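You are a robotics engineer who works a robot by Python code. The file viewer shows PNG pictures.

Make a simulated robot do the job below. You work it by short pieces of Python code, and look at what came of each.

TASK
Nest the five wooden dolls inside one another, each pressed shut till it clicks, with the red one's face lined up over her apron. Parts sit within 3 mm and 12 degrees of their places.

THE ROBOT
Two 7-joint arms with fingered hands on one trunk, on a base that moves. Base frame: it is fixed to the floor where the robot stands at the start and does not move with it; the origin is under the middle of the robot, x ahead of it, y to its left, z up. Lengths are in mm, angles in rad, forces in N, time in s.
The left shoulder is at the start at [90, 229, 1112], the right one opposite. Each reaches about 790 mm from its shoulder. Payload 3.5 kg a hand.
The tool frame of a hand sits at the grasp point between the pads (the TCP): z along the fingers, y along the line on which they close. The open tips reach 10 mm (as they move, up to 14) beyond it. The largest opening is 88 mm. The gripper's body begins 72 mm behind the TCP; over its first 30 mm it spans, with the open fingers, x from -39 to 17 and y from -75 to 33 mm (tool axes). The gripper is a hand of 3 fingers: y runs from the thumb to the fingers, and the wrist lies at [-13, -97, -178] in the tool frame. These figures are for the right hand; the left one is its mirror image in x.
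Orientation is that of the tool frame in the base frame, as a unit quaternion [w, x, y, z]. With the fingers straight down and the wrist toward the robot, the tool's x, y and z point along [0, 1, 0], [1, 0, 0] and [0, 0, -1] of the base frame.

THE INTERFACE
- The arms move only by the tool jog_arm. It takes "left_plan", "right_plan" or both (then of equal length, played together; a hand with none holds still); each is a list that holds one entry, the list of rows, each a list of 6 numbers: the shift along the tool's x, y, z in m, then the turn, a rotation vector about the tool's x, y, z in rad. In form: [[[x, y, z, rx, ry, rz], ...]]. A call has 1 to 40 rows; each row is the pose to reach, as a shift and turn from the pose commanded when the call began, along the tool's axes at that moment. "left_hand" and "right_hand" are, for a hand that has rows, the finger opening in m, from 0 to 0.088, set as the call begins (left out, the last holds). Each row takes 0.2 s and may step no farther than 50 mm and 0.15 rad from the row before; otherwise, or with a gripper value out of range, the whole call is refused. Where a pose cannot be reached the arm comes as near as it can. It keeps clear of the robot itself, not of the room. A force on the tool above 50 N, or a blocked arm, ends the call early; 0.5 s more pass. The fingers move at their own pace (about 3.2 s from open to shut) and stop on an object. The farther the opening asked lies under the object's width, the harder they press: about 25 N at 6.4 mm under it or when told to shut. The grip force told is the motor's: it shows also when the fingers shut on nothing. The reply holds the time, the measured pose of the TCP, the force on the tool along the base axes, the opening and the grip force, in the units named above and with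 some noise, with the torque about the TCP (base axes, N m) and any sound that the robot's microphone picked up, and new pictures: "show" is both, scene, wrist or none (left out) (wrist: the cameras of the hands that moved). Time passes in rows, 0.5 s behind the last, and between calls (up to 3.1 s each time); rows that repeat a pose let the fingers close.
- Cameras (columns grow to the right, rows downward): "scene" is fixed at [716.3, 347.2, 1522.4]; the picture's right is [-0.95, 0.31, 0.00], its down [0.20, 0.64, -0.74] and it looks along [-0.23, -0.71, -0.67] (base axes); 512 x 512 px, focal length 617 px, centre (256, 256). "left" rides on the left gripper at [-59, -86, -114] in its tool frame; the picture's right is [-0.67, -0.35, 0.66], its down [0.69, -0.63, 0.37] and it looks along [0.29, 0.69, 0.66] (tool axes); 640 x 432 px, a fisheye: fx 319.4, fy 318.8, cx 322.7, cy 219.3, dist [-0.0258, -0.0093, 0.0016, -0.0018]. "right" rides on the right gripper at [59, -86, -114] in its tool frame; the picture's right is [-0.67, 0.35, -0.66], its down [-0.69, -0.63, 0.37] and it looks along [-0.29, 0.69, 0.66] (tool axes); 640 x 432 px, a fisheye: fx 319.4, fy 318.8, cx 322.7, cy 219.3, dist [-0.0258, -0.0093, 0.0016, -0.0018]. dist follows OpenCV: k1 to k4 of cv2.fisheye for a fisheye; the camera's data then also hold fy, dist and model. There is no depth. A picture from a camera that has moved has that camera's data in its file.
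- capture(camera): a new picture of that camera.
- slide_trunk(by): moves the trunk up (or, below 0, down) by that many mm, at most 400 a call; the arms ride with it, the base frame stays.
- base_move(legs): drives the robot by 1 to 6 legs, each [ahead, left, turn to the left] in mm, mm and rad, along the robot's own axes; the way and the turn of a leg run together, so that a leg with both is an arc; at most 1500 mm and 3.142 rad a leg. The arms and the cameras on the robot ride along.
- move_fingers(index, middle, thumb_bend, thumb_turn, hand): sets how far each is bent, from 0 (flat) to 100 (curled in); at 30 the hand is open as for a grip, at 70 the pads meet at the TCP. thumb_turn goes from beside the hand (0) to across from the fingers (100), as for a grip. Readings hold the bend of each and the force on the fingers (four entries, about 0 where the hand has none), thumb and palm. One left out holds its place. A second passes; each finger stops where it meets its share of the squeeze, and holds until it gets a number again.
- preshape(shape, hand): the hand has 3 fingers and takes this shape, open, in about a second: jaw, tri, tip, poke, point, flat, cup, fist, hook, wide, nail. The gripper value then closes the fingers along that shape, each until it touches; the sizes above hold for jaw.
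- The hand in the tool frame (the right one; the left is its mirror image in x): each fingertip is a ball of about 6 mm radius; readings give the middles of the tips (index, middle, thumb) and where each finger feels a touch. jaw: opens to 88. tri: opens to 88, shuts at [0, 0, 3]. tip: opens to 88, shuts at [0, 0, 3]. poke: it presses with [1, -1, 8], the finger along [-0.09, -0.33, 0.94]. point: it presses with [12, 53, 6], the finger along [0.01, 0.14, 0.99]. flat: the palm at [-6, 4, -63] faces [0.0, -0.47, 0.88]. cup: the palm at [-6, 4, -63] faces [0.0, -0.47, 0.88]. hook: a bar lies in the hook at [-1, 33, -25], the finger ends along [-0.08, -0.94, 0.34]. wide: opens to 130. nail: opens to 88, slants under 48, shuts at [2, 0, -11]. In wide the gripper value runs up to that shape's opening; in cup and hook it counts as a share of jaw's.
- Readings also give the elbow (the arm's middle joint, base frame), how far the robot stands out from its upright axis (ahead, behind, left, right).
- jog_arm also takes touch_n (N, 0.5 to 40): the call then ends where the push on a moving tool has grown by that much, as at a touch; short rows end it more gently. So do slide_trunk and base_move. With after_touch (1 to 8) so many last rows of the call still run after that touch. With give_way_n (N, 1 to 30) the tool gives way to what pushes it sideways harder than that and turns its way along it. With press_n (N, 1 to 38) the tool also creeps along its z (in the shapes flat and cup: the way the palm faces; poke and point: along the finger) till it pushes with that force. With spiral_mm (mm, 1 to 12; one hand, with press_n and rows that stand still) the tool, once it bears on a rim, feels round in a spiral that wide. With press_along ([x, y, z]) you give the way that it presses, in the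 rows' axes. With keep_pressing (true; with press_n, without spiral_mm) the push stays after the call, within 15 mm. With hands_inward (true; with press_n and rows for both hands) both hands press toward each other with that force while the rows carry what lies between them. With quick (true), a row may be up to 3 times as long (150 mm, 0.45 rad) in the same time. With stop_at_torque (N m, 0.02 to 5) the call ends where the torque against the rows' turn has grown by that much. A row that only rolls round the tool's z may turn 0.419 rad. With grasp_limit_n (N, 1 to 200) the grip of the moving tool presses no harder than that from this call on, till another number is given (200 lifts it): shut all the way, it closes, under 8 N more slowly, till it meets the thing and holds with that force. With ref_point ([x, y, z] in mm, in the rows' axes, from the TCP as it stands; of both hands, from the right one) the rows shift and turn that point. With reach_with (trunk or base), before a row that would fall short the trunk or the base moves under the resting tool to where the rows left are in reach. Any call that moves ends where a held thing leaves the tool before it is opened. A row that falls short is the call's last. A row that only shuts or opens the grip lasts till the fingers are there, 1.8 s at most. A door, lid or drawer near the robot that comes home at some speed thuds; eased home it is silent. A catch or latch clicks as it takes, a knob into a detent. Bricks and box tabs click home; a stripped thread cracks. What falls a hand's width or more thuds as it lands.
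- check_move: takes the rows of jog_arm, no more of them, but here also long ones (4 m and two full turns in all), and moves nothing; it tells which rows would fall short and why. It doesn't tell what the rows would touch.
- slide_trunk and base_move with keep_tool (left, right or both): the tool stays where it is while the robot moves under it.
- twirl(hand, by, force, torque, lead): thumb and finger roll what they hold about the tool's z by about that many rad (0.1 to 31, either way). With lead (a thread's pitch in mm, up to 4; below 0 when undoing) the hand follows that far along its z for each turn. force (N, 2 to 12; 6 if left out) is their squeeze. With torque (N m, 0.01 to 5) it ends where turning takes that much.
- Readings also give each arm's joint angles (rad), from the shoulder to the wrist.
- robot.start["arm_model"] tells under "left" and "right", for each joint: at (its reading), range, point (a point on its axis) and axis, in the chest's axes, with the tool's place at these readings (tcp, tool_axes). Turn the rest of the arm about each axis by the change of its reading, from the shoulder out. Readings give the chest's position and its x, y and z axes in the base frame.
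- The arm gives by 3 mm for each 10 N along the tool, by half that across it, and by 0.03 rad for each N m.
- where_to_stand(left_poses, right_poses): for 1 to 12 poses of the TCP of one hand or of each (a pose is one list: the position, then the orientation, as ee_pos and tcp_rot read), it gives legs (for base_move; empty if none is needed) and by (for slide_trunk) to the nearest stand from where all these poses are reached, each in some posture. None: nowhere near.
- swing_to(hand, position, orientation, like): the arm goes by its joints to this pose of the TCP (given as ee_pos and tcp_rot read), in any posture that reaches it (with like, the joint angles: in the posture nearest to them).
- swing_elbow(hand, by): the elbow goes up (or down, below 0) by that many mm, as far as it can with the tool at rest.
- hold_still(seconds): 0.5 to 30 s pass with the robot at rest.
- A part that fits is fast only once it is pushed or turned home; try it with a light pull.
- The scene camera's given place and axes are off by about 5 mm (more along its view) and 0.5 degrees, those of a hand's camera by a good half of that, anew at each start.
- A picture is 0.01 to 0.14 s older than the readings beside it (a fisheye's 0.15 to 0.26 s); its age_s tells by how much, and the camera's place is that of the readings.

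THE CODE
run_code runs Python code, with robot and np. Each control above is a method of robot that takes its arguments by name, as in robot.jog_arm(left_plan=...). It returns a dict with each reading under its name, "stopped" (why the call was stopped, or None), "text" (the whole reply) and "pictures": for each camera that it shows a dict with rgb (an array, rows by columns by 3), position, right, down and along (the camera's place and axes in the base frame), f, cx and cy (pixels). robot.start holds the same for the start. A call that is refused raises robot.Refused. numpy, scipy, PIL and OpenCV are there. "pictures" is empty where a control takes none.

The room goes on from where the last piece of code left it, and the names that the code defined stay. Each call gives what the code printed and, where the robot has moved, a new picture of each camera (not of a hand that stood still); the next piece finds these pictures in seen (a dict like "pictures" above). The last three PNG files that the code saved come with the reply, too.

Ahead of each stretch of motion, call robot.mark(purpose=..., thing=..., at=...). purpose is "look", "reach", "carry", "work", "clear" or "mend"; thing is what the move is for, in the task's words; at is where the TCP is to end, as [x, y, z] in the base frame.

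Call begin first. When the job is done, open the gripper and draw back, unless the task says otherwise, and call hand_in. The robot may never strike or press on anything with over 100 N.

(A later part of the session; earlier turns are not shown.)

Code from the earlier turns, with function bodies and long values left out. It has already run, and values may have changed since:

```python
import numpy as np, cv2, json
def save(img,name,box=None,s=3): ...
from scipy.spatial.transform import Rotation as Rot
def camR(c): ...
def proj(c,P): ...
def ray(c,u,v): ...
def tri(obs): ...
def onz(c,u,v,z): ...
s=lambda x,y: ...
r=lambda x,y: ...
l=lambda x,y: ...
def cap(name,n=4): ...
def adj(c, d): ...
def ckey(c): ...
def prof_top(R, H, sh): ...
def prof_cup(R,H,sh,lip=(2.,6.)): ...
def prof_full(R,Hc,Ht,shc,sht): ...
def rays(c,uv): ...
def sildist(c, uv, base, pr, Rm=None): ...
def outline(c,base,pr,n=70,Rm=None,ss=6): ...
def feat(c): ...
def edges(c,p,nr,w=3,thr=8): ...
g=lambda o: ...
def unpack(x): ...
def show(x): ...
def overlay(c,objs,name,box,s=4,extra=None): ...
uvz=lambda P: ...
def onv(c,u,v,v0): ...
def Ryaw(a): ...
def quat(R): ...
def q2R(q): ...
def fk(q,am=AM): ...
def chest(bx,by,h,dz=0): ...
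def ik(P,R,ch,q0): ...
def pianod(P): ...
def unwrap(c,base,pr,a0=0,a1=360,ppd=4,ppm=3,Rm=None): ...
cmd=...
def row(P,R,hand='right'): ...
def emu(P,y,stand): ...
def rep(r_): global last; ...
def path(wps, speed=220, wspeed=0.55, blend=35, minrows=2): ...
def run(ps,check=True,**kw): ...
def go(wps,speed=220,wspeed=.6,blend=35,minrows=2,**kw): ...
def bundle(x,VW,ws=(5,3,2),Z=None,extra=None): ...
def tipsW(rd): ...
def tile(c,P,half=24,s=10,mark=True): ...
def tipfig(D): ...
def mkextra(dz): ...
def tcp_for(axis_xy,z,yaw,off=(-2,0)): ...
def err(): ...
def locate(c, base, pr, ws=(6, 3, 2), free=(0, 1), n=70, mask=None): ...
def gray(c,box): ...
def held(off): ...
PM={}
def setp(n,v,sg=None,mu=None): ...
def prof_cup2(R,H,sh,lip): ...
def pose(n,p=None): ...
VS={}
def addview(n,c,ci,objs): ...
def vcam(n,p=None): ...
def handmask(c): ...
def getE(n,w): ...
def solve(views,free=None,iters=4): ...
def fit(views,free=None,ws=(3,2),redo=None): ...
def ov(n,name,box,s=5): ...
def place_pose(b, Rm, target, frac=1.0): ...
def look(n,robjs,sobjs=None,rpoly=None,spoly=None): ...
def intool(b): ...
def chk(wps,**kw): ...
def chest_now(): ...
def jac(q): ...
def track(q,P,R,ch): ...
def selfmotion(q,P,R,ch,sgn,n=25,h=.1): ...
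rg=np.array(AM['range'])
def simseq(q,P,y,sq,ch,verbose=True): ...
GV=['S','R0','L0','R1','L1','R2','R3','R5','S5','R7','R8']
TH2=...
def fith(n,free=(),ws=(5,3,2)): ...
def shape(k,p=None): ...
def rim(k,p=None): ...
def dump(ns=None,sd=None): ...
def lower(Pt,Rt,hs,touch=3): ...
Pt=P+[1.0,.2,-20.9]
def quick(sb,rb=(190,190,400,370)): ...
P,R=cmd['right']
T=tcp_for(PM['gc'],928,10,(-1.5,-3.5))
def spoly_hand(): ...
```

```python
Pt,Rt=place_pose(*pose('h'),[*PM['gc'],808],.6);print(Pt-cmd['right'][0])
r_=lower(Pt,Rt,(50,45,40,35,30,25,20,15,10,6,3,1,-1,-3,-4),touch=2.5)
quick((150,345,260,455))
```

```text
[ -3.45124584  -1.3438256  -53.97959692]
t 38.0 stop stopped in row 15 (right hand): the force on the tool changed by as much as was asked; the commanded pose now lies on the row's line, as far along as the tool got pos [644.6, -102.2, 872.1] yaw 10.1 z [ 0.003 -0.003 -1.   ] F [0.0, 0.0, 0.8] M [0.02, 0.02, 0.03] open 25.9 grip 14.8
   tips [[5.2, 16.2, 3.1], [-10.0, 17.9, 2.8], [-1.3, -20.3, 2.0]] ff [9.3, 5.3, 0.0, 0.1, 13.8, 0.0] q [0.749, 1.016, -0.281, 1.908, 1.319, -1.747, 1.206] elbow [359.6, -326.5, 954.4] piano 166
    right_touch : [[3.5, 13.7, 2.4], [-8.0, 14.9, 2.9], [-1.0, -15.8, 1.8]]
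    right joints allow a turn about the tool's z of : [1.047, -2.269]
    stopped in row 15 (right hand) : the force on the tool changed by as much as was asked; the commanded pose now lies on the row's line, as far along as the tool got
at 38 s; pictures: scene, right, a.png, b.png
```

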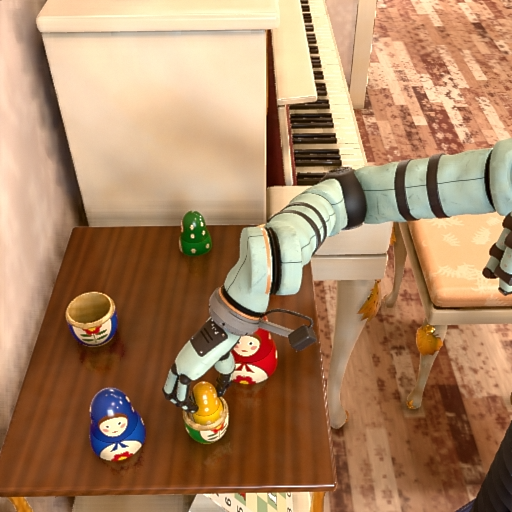

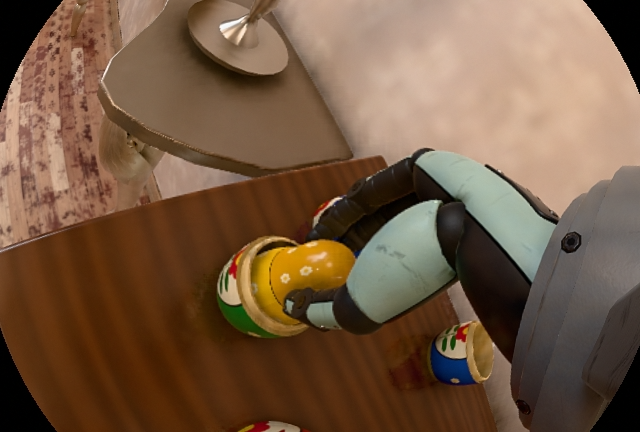

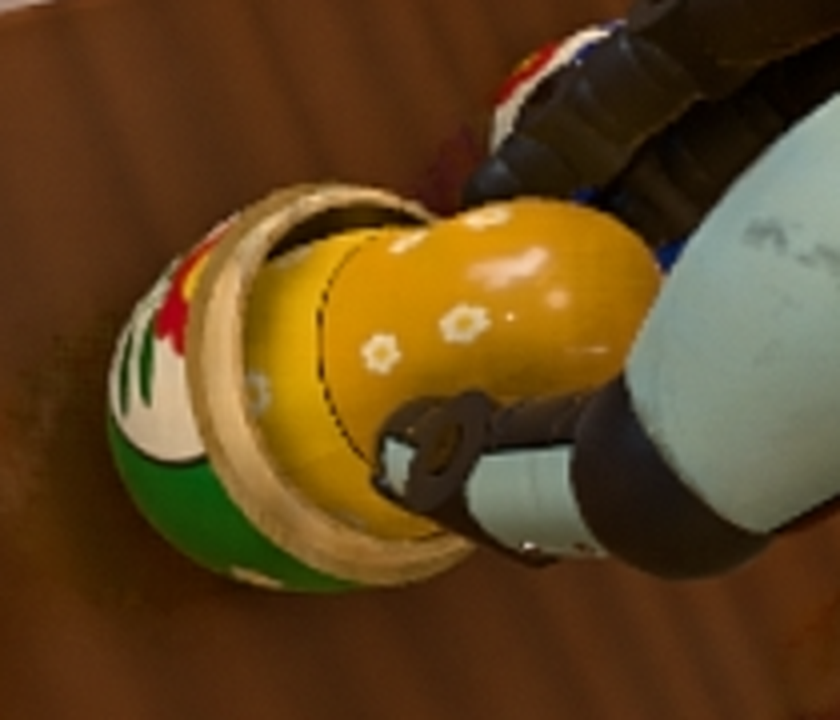

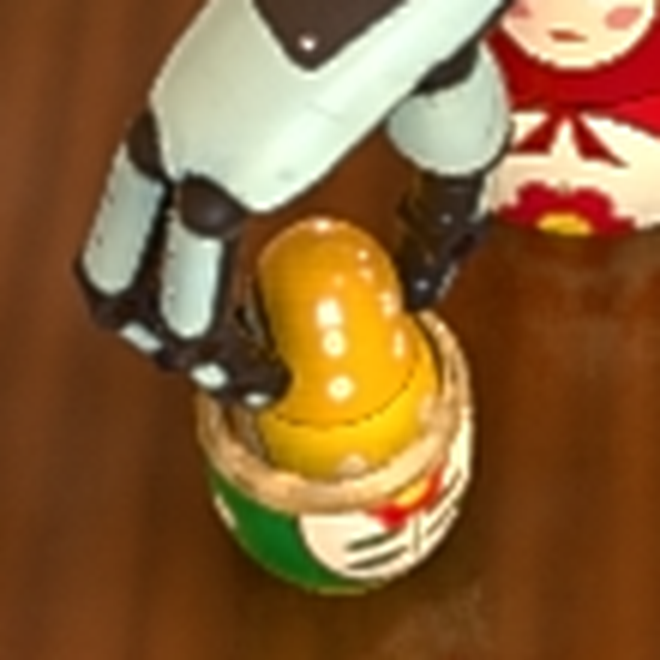

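```python
def simpath(ps):
    ch=chest_now();q=np.array(last['right_joint angles']);mm=9;pd=999;lo=9999
    for p_,R_ in ps:
        q=track(q,p_,R_,ch);a=fk(q)[2]@ch[1].T+ch[0];mm=min(mm,np.minimum(q-rg[:,0],rg[:,1]-q).min());pd=min(pd,pianod(np.linspace(a[3],a[5],20)));lo=min(lo,a[3][2])
    print('sim q',q.round(2),'elbow',a[3].round(),'margin %.2f piano %d lowest elbow %d'%(mm,pd,lo));return mm,pd
P,R=cmd['right'];T=tcp_for(PM['gt'],846.5,-46,(-1.3,-1))
wp=[(P+[0,0,55],10),(P+[0,-70,88],0),(T+[15,60,95],-42),(T+[0,0,55],-46),(T+[0,0,3],-46)]
mm,pd=simpath(path(wp,230,.6,45))
if pd>65 and mm>.1:
    robot.mark(purpose='clear',thing='yellow doll',at=P.round(1).tolist())
    r_=run([(P,R)],check=False,right_hand=0.040)
    robot.mark(purpose='reach',thing='green top half',at=T.round(1).tolist())
    r_=go(wp,speed=230,blend=45,right_hand=0.058)
    TH=[[(260,322),(288,303),(332,290),(345,260),(420,200),(470,330),(330,352),(260,355)]]
    look('12',[('gt','t1')],['gc'],rpoly=TH);setp('t1',PM['gt'],5)
    fit(['R12'],['t1'],(7,3,2));print(PM['t1'],PM['gt'],intool([*PM['t1'],843]),err())
    ov('R12','a.png',(200,180,420,360),4)
```

```text
sim q [ 0.01  1.2   0.43  1.65  1.21 -1.66  1.43] elbow [ 214. -417.  977.] margin 0.61 piano 75 lowest elbow 962
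t 39.2 stop None pos [644.6, -102.3, 871.6] yaw 10.1 z [ 0.003 -0.003 -1.   ] F [0.2, 0.1, 0.9] M [0.01, 0.0, -0.02] open 39.2 grip 0.0
   tips [[5.3, 24.5, 2.4], [-9.3, 26.5, 3.3], [-0.5, -26.8, 2.6]] ff [0.0, 0.0, 0.0, 0.1, 0.0, 0.1] q [0.747, 1.014, -0.281, 1.908, 1.318, -1.745, 1.204] elbow [359.6, -328.3, 953.6] piano 164
    left_mean force : [0.11, -0.2, 0.35]
    right_mean force : [-0.05, 0.04, 0.82]
    right joints allow a turn about the tool's z of : [1.047, -2.269]
t 42.4 stop None pos [575.1, -468.9, 850.9] yaw -46.0 z [-0.004  0.005 -1.   ] F [-0.9, 0.2, 0.3] M [0.04, -0.01, -0.01] open 56.5 grip 0.1
   tips [[4.2, 34.0, 2.8], [-8.7, 34.8, 2.5], [0.0, -36.0, 2.2]] ff [0.0, 0.1, 0.1, 0.0, 0.1, 0.0] q [0.005, 1.216, 0.429, 1.651, 1.225, -1.672, 1.435] elbow [214.3, -419.1, 979.9] piano 75
    right joints allow a turn about the tool's z of : [1.047, -2.094]
median px 0.17
[ 571.78244965 -468.28263723] [ 571.6878075 -468.3096313] [-2.  -2.7  7.9] [ 1.78239239 -0.77408478  1.4       ]
at 42 s; pictures: scene, right, a.png
```

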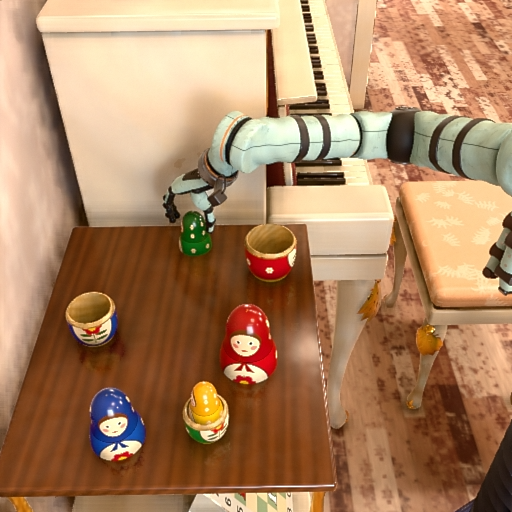

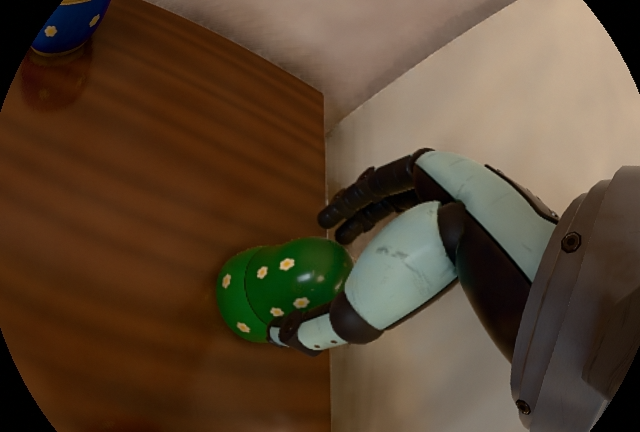

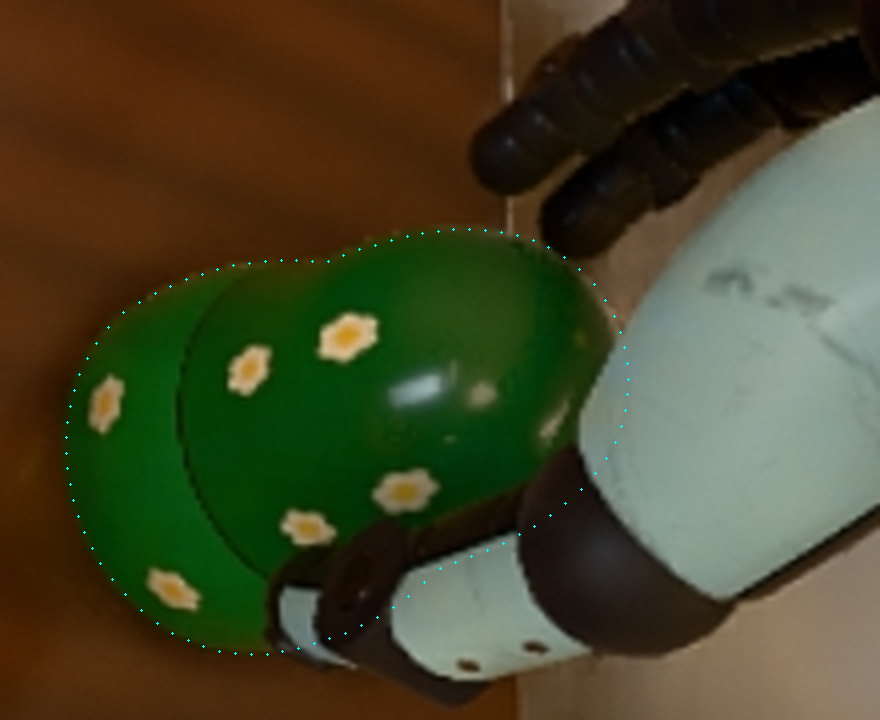

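```python
VS['R12']['objs']=[('gt','gt')];GV.append('R12');fit(GV,['szg','vR12','gt'],(3,2),redo=['R12']);dump(['szg','vR12','gt'])
P,R=cmd['right'];P=P+R@[-.6,-1.4,4.5]
r_=run([(P,R)]*5,check=False,right_hand=0.0,grasp_limit_n=20)
quick((140,160,250,280),(200,180,420,360))
```

```text
median px 0.25
szg [28.921 42.98  71.32  -0.01  -0.001 -0.008] 
vR12 [-0.     0.    -0.     0.526 -0.166 -1.101] 
gt [ 571.7 -468.3] 
t 43.9 stop None pos [573.0, -466.9, 845.6] yaw -46.0 z [-0.004  0.005 -1.   ] F [-0.4, 1.0, 1.6] M [0.02, -0.01, -0.03] open 34.8 grip 14.3
   tips [[4.9, 23.0, 3.2], [-9.5, 23.4, 2.8], [0.4, -23.8, 2.5]] ff [9.1, 3.7, 0.0, 0.1, 13.0, 0.0] q [-0.005, 1.206, 0.428, 1.66, 1.211, -1.662, 1.438] elbow [213.1, -416.2, 977.3] piano 77
    left_mean force : [-0.18, -0.03, -0.23]
    right_mean force : [-0.06, 0.1, -0.18]
    right_touch : [[5.6, 20.0, 4.3], [-8.6, 19.3, 3.3], [0.7, -20.6, 3.2]]
    right joints allow a turn about the tool's z of : [1.047, -2.094]
at 44 s; pictures: scene, right, a.png, b.png
```

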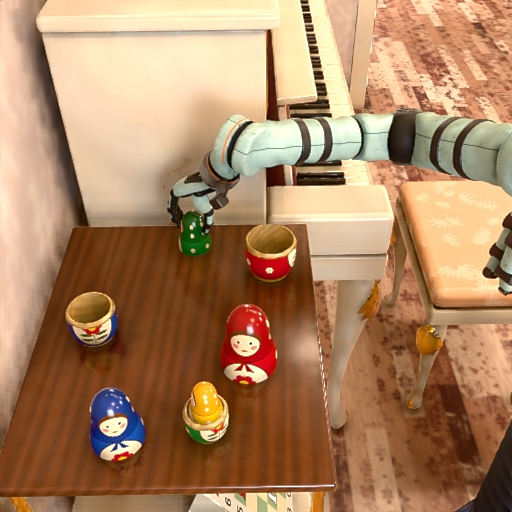

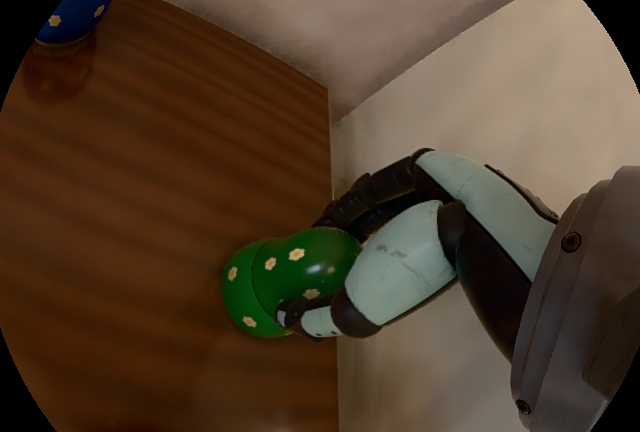

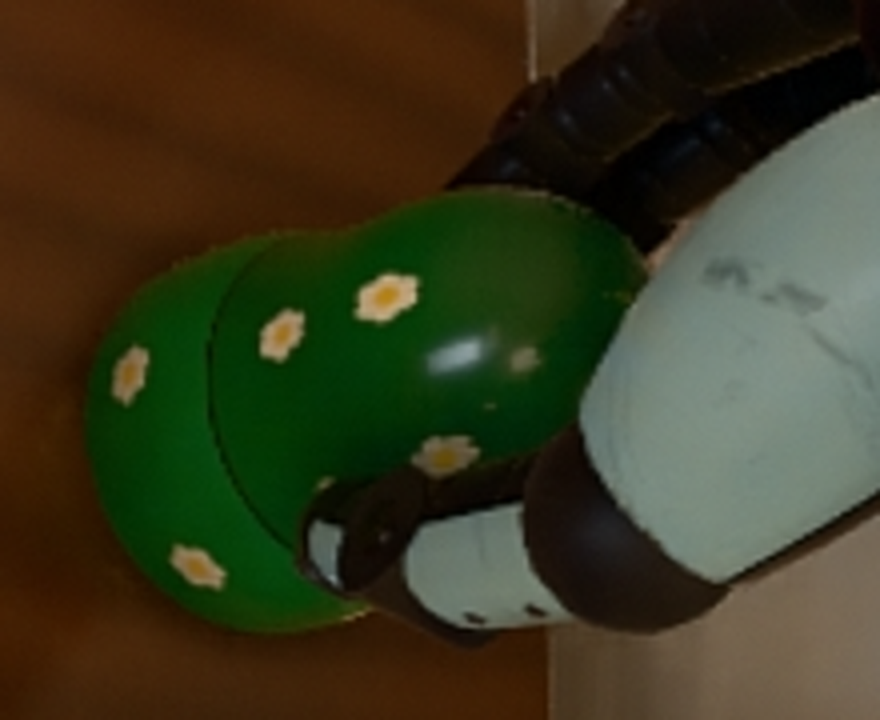

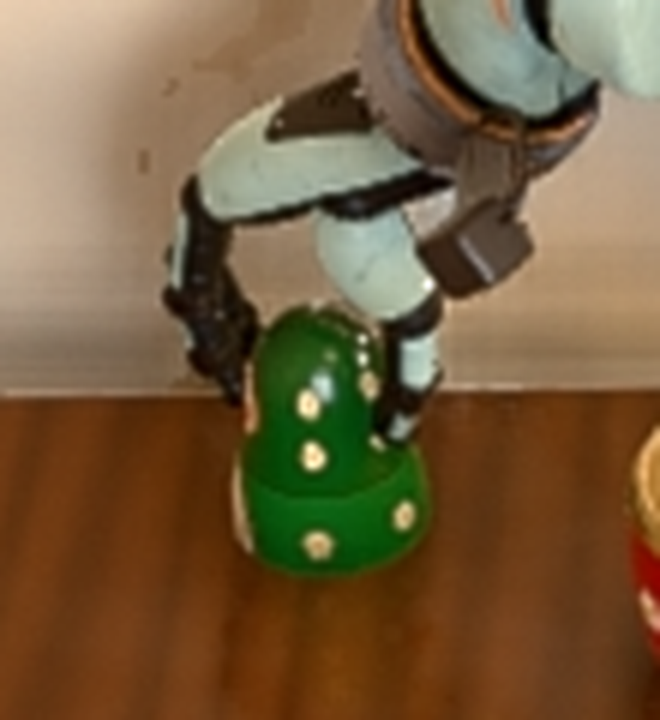

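```python
setp('gc2',PM['gc'],5);VS['S12']['objs']=[('gc','gc2'),('y','h')];setp('h',[*PM['gc'],806.5,0,0],[2,2,.5,.03,.03]);fit(['S12'],['gc2','h'],(2,2));dump(['gc','gc2','h'])
P,R=cmd['right'];T=tcp_for(PM['gc'],911,5,(-.5,0))
wp=[(P+[0,3,60],-46),(P+[30,100,125],-30),(T+[-5,-50,62],0),(T+[0,0,45],5),(T,5)]
mm,pd=simpath(path(wp,230,.6,40))
robot.mark(purpose='carry',thing='green top half onto the green bottom half',at=[round(T[0],1),round(T[1],1),888.6])
r_=go(wp,speed=230,blend=40)
TH3=[[(270,310),(290,293),(335,285),(350,250),(420,200),(470,330),(330,345),(270,335)],[(308,226),(318,200),(380,160),(400,230),(362,242),(340,224)]]
look('13',['gc',('gt','h'),'rt','bc'],['gc',('gt','h')],rpoly=TH3,spoly=spoly_hand())
setp('h',[*held([-.5,0,43]),0,0],[5,5,2,.04,.04])
fith('13',ws=(8,4,2,2));print(PM['gc'])
ov('R13','a.png',(170,190,400,370));ov('S13','b.png',(150,335,260,455),8)
```

```text
median px 0.24
gc [ 645.6 -103.6] 
gc2 [ 645.4 -102.5] 
h [ 644.461 -104.622  806.56     0.004   -0.007] 
sim q [ 0.86  1.09 -0.33  1.9   1.42 -1.84  1.37] elbow [ 374. -327.  986.] margin 0.60 piano 77 lowest elbow 985
t 46.9 stop None pos [644.1, -103.2, 910.0] yaw 5.0 z [-0.     0.003 -1.   ] F [0.3, -0.4, -1.0] M [-0.05, -0.02, 0.02] open 31.4 grip 20.2
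   tips [[4.9, 22.7, 3.0], [-10.1, 21.7, 3.4], [-0.6, -24.1, 2.6]] ff [12.2, 6.4, 0.0, 0.0, 18.4, 0.1] q [0.86, 1.107, -0.344, 1.929, 1.433, -1.838, 1.395] elbow [376.4, -332.6, 991.3] piano 157
    right_touch : [[3.2, 18.6, 3.2], [-7.7, 18.9, 3.6], [0.3, -20.7, 3.2]]
    right joints allow a turn about the tool's z of : [1.047, -2.094]
median px 0.32
h [ 644.91  -103.615  870.578   -0.018    0.023] [0.293 0.321 0.632 0.011 0.015]
vR13 [ 0.002  0.003 -0.002  1.883 -1.816 -0.555] [0.002 0.002 0.002 0.654 0.578 0.537]
in tool [-0.6  0.8 39.4] err [-1.5 -0.1 -1. ]
[ 645.60065189 -103.59453761]
at 47 s; pictures: scene, right, a.png, b.png
```

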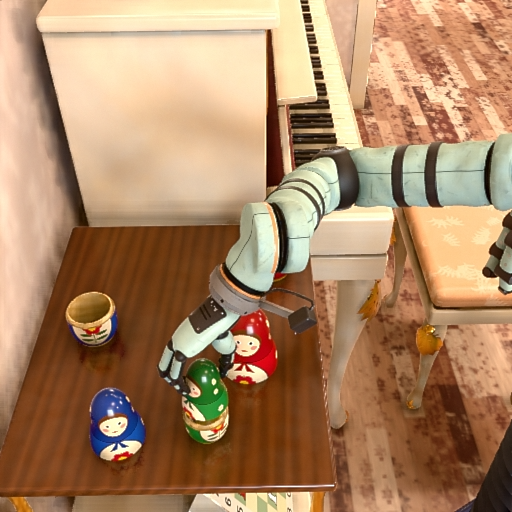

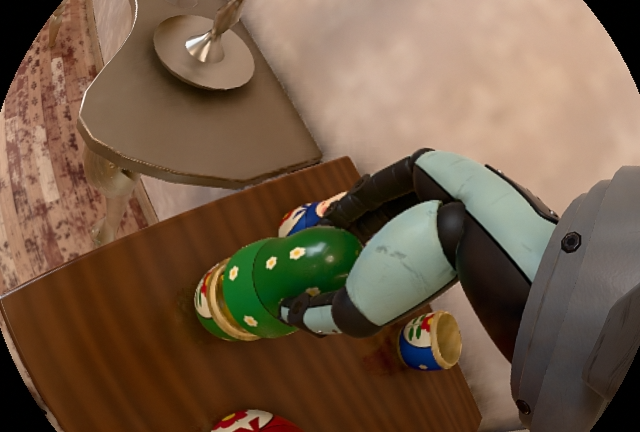

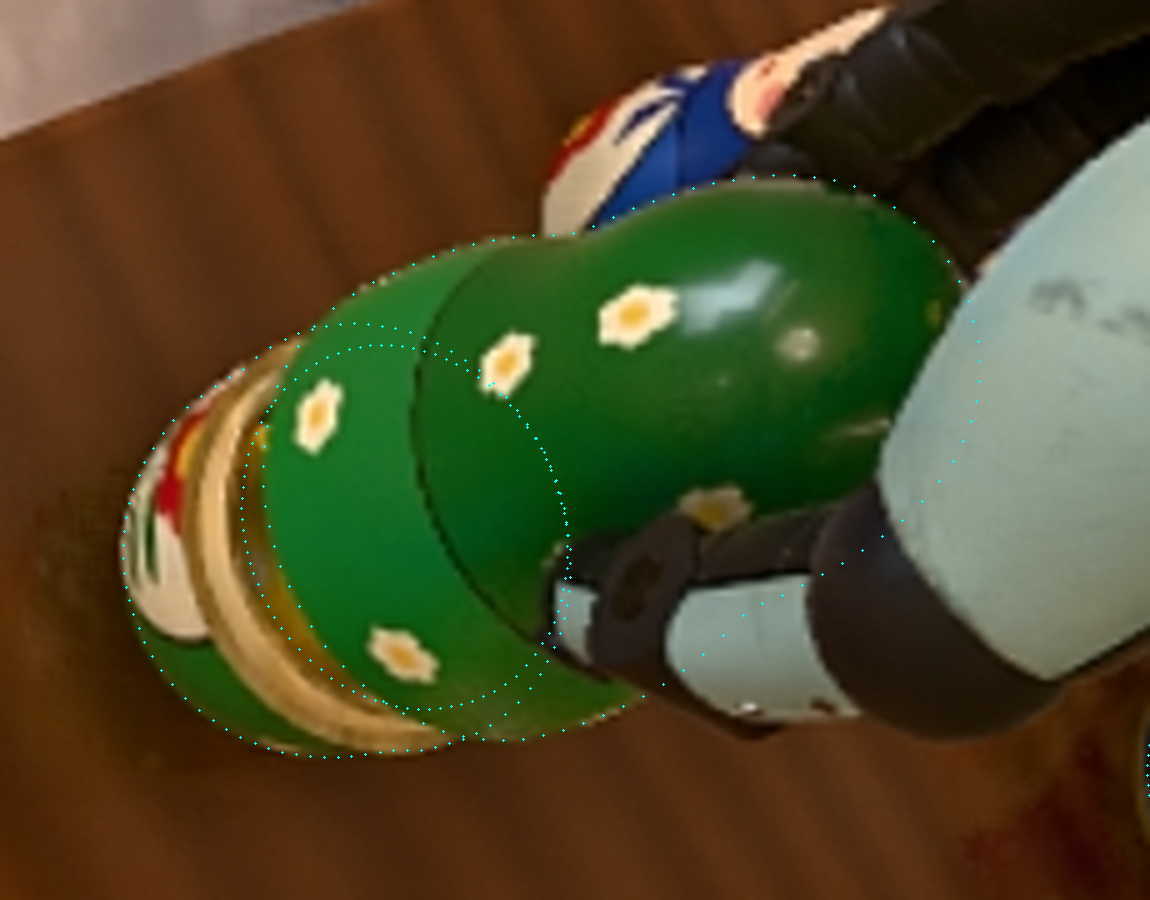

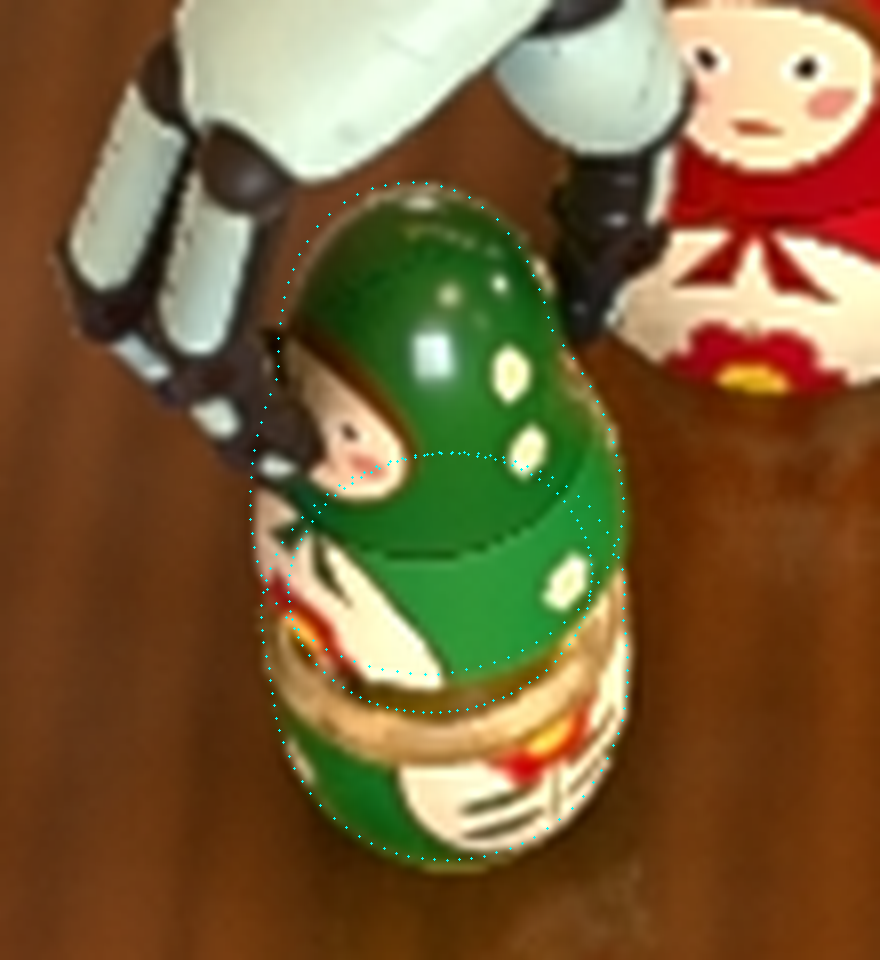

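```python
def fith2(n,k,off,ws=(8,4,2,2),sz=1.5):
    VS['R'+n]['objs']=[(k,'h')];setp('vR'+n,np.zeros(6),[.001]*3+[.5]*3)
    setp('h',[*held(off),0,0],[5,5,sz,.04,.04]);fith(n,ws=ws)
fith2('13','gt',[-.5,0,43]);print(PM['gc'])
ov('R13','a.png',(170,190,400,370),4);ov('S13','b.png',(150,335,260,455),7)
```

```text
median px 0.31
h [ 643.78  -103.925  867.171   -0.021    0.02 ] [0.345 0.489 0.649 0.01  0.014]
vR13 [ 0.     0.    -0.     0.122 -0.102  0.213] [0.001 0.001 0.001 0.37  0.458 0.451]
in tool [-0.8 -0.4 42.8] err [-1.5 -0.1 -1. ]
[ 645.60065189 -103.59453761]
at 47 s; pictures: a.png, b.png
```

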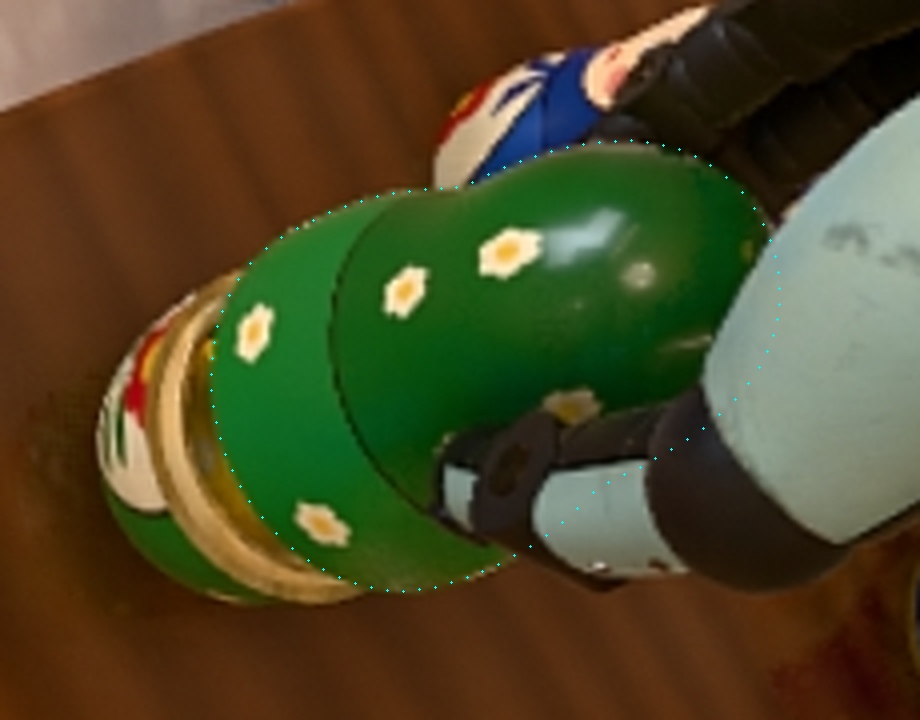

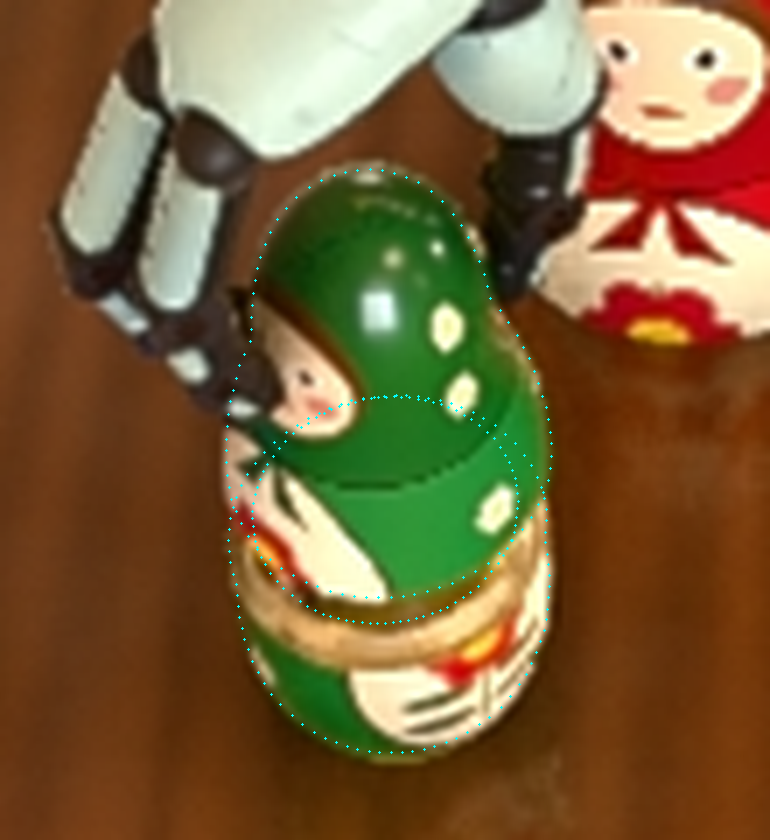

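```python
Pt,Rt=place_pose(*pose('h'),[645.3,-103.4,845.8],.6);Pt+=[-.7,-.4,-.6];print(Pt-cmd['right'][0])
robot.mark(purpose='work',thing='green doll, press shut till it clicks',at=Pt.round(1).tolist())
r_=lower(Pt,Rt,(17,12,8,5,2,0,-2,-4),touch=8)
quick((150,345,260,455))
```

```text
[  0.29357066  -0.41325522 -21.96421522]
t 48.7 stop None pos [645.0, -102.5, 887.2] yaw 4.9 z [ 0.011  0.009 -1.   ] F [0.6, -0.4, 4.9] M [0.0, -0.02, 0.02] open 31.1 grip 20.2
   tips [[4.9, 22.7, 3.0], [-10.1, 21.7, 3.4], [-0.6, -24.1, 2.6]] ff [13.4, 7.2, 0.1, 0.0, 19.2, 0.0] q [0.805, 1.082, -0.346, 1.925, 1.346, -1.766, 1.36] elbow [366.3, -331.7, 973.0] piano 160
    right_touch : [[4.3, 20.2, 3.1], [-7.7, 19.0, 3.2], [0.1, -21.3, 3.2]]
    right joints allow a turn about the tool's z of : [1.047, -2.269]
    heard : snap
at 49 s; pictures: scene, right, a.png, b.png
```

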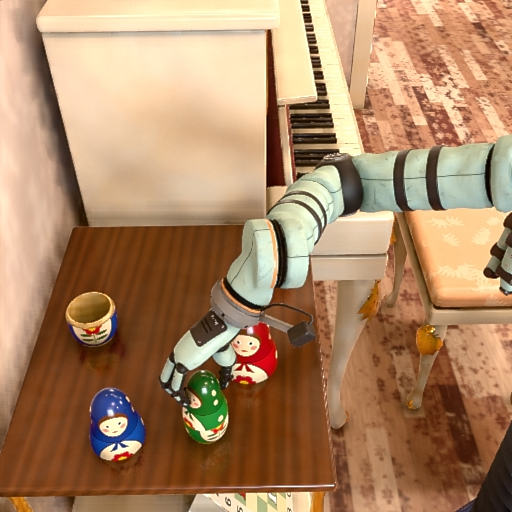

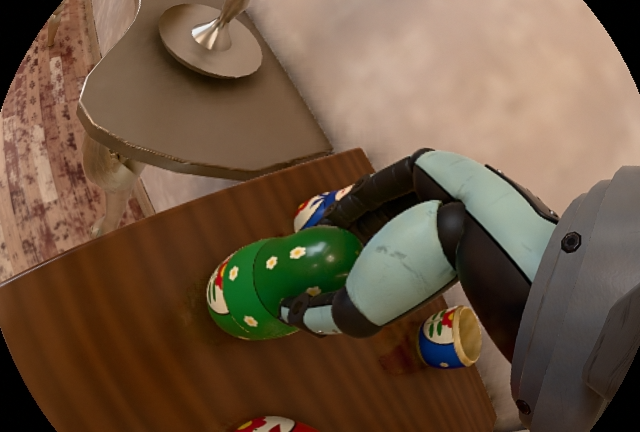

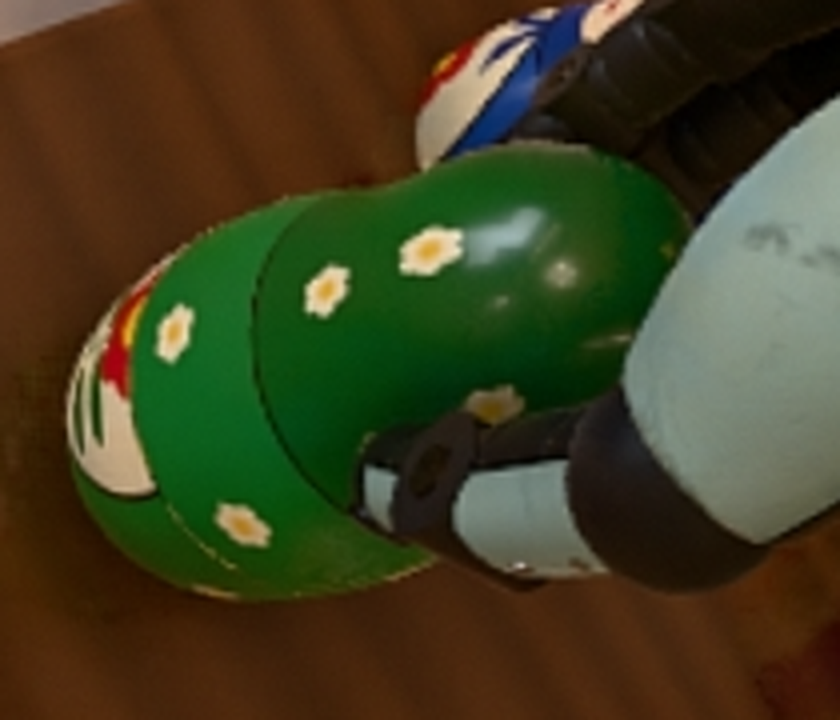

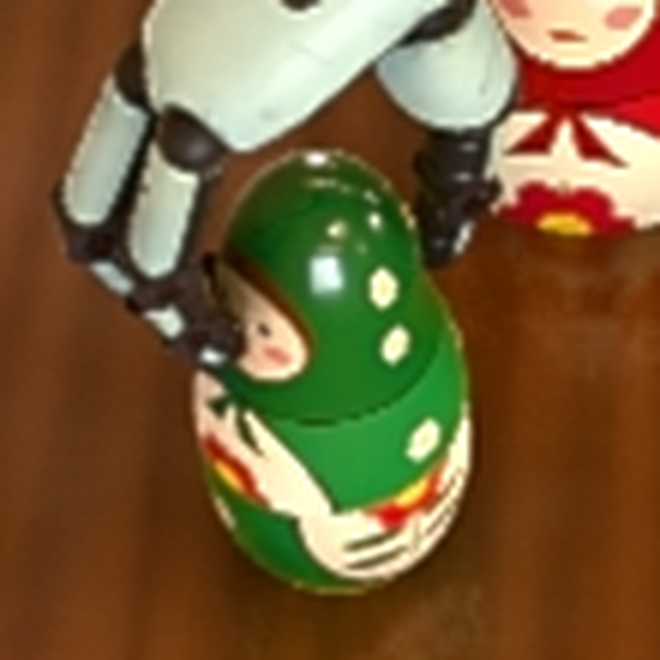

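```python
P,R=cmd['right']
robot.mark(purpose='work',thing='green doll, light pull to check that it is shut',at=(P+[0,0,13]).round(1).tolist())
r_=run([(P+[0,0,6],R),(P+[0,0,13],R)])
quick((150,345,260,455))
```

```text
t 49.4 stop None pos [645.5, -102.4, 897.9] yaw 5.1 z [ 0.012  0.008 -1.   ] F [0.2, -0.2, -0.6] M [0.0, 0.01, 0.03] open 31.4 grip 20.2
   tips [[4.9, 22.7, 3.0], [-10.1, 21.7, 3.4], [-0.6, -24.1, 2.6]] ff [12.4, 6.5, 0.1, 0.1, 18.7, 0.0] q [0.827, 1.094, -0.344, 1.929, 1.379, -1.791, 1.372] elbow [369.8, -332.9, 982.9] piano 158
    right_touch : [[3.8, 19.6, 3.3], [-7.8, 19.0, 3.4], [0.3, -21.4, 3.1]]
    right joints allow a turn about the tool's z of : [1.047, -2.269]
at 49 s; pictures: scene, right, a.png, b.png
```

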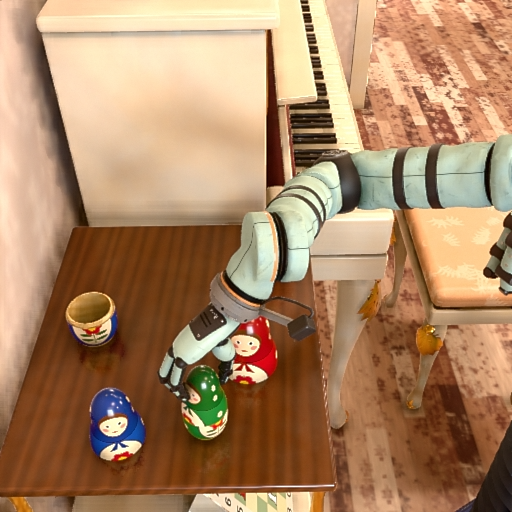

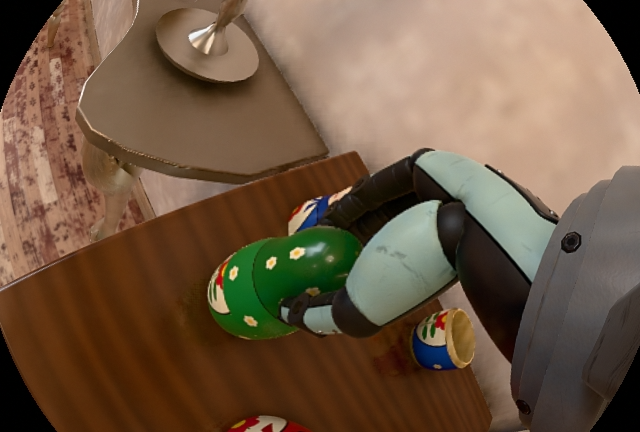

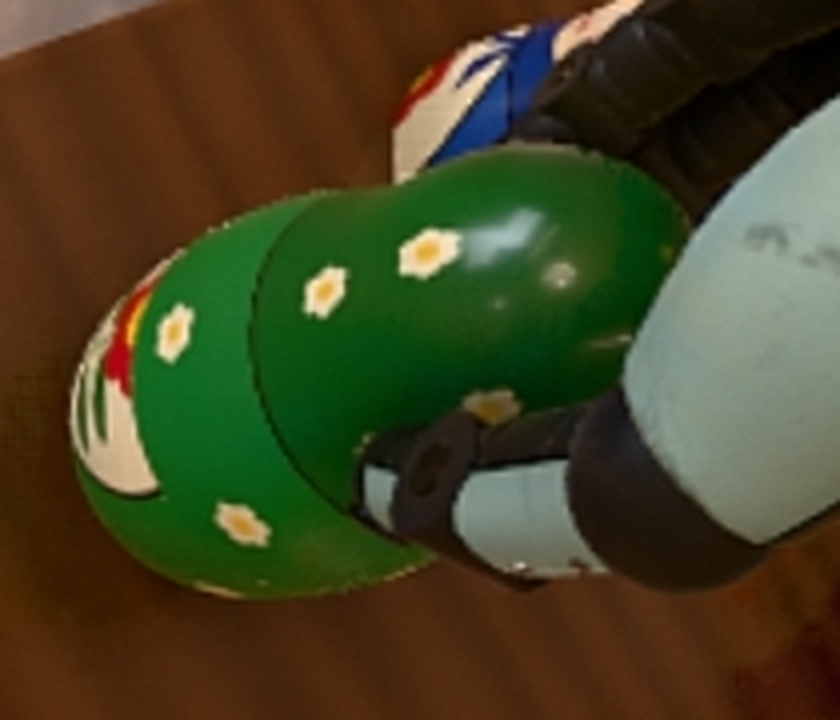

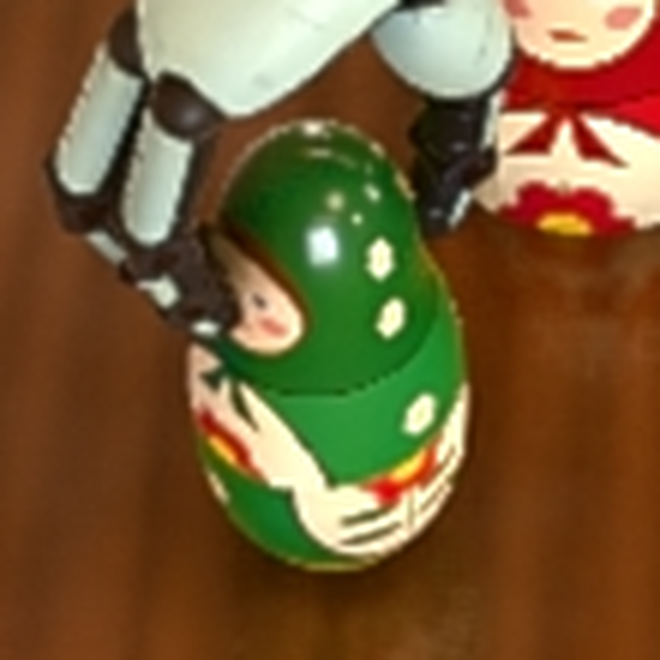

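```python
Rz=lambda a:Rot.from_euler('z',a,degrees=True).as_matrix()
P,R=cmd['right'];R2_=Rz(-17)@R;off=np.array([-1.6,-1.2,85.5]);T=np.r_[PM['bc'],871]-R2_@off
wp=[(P+[4,-12,62],R),(T+[-10,16,18],R2_),(T,R2_)]
mm,pd=simpath(path(wp,190,.6,35))
robot.mark(purpose='carry',thing='green doll into the blue bottom half',at=[round(T[0],1),round(T[1],1),892])
r_=go(wp,speed=190,blend=35)
look('14',[],['bc',('g','h')],rpoly=TH3,spoly=spoly_hand())
fith2('14','g',off);print(PM['bc'])
ov('R14','a.png',(170,190,400,370),4);ov('S14','b.png',(30,225,140,355),7)
```

```text
sim q [ 1.04  1.16 -0.21  1.11  1.35 -1.6   0.83] elbow [ 394. -327. 1035.] margin 0.60 piano 144 lowest elbow 989
t 52.0 stop None pos [764.4, -315.3, 954.7] yaw -12.0 z [ 0.014  0.009 -1.   ] F [0.4, -1.6, -1.4] M [-0.02, 0.02, -0.04] open 31.4 grip 20.3
   tips [[4.9, 22.7, 3.0], [-10.1, 21.7, 3.4], [-0.6, -24.1, 2.6]] ff [12.3, 6.7, 0.1, 0.0, 18.7, 0.0] q [1.04, 1.161, -0.202, 1.124, 1.347, -1.618, 0.84] elbow [392.1, -328.0, 1034.3] piano 159
    right_touch : [[3.5, 19.0, 3.0], [-8.0, 19.6, 3.5], [-0.2, -20.8, 3.1]]
    right joints allow a turn about the tool's z of : [1.222, -0.873]
median px 0.28
h [ 766.547 -316.658  870.251   -0.007   -0.012] [0.424 0.632 0.73  0.009 0.009]
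vR14 [ 0.     0.    -0.     0.232 -0.084  0.126] [0.001 0.001 0.001 0.419 0.415 0.467]
in tool [-1.8  1.4 84.5] err [ 1.   1.  -1.8]
[ 763.23108071 -316.86206657]
at 52 s; pictures: scene, right, a.png, b.png
```

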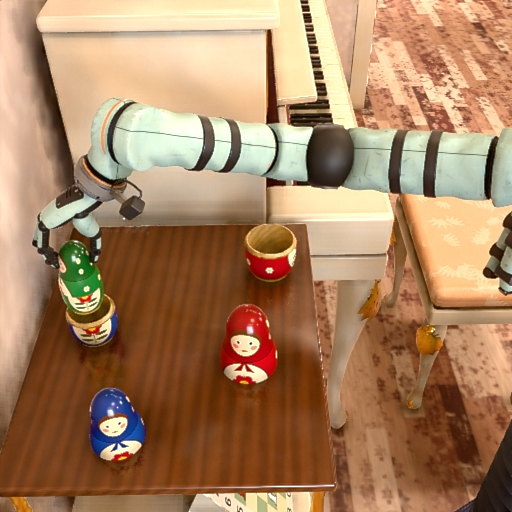

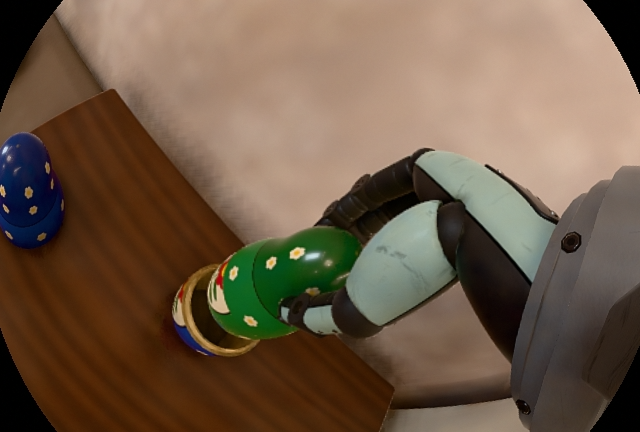

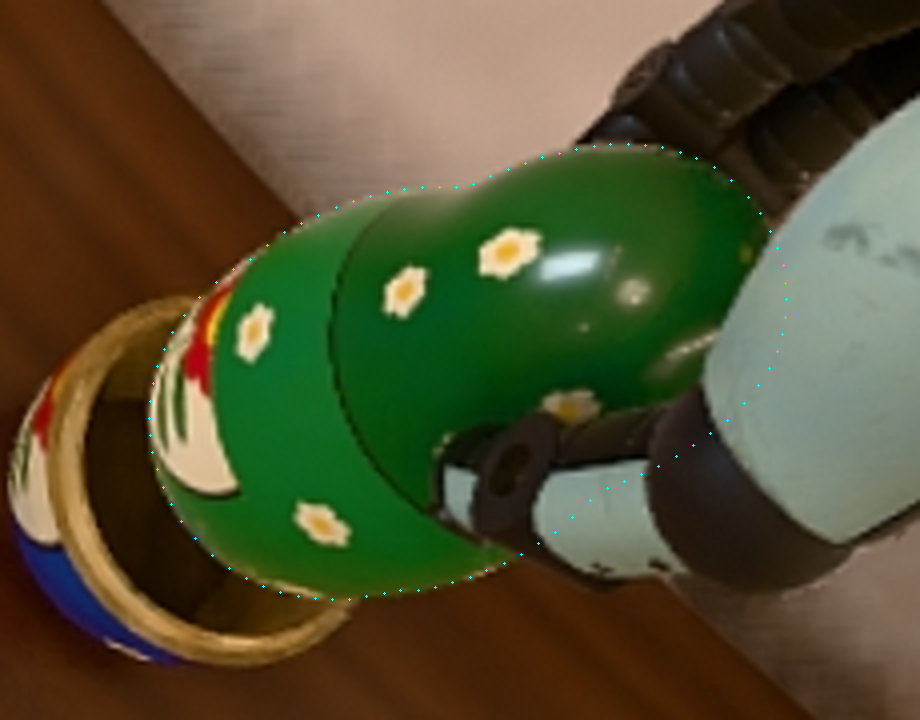

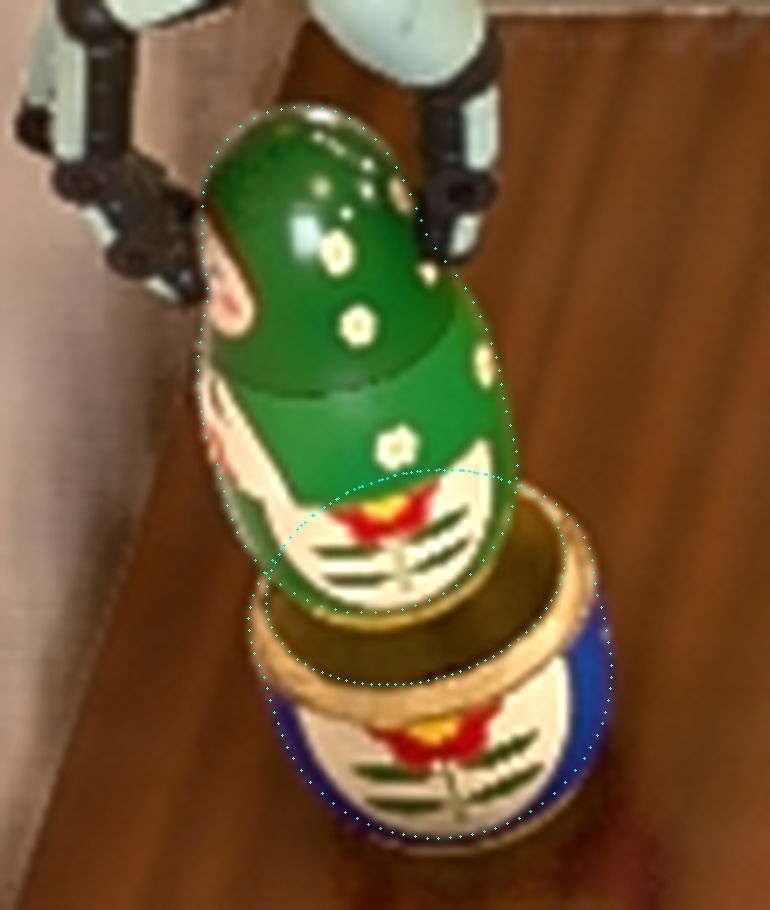

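```python
P,R=cmd['right'];Pt=np.r_[P[:2]+[-2.0,-.1],892]
r_=lower(Pt,R,(59,54,49,44,39,34,29,24,19,14,10,6,3,1,-1,-3,-5),touch=3)
quick((40,250,150,360))
```

```text
t 56.1 stop stopped in row 17 (right hand): the force on the tool changed by as much as was asked; the commanded pose now lies on the row's line, as far along as the tool got pos [761.6, -317.2, 891.6] yaw -12.0 z [ 0.014  0.009 -1.   ] F [0.4, -0.2, 0.2] M [0.0, -0.01, -0.01] open 31.4 grip 20.6
   tips [[4.9, 22.7, 3.0], [-10.1, 21.7, 3.4], [-0.6, -24.1, 2.6]] ff [12.5, 6.7, 0.0, 0.1, 18.7, 0.0] q [0.908, 1.124, -0.201, 1.152, 1.271, -1.466, 0.815] elbow [379.1, -332.2, 1004.4] piano 156
    right_touch : [[3.5, 18.9, 2.8], [-8.2, 19.7, 3.1], [-1.7, -21.4, 2.6]]
    right joints allow a turn about the tool's z of : [1.396, -0.873]
    stopped in row 17 (right hand) : the force on the tool changed by as much as was asked; the commanded pose now lies on the row's line, as far along as the tool got
at 56 s; pictures: scene, right, a.png, b.png
```

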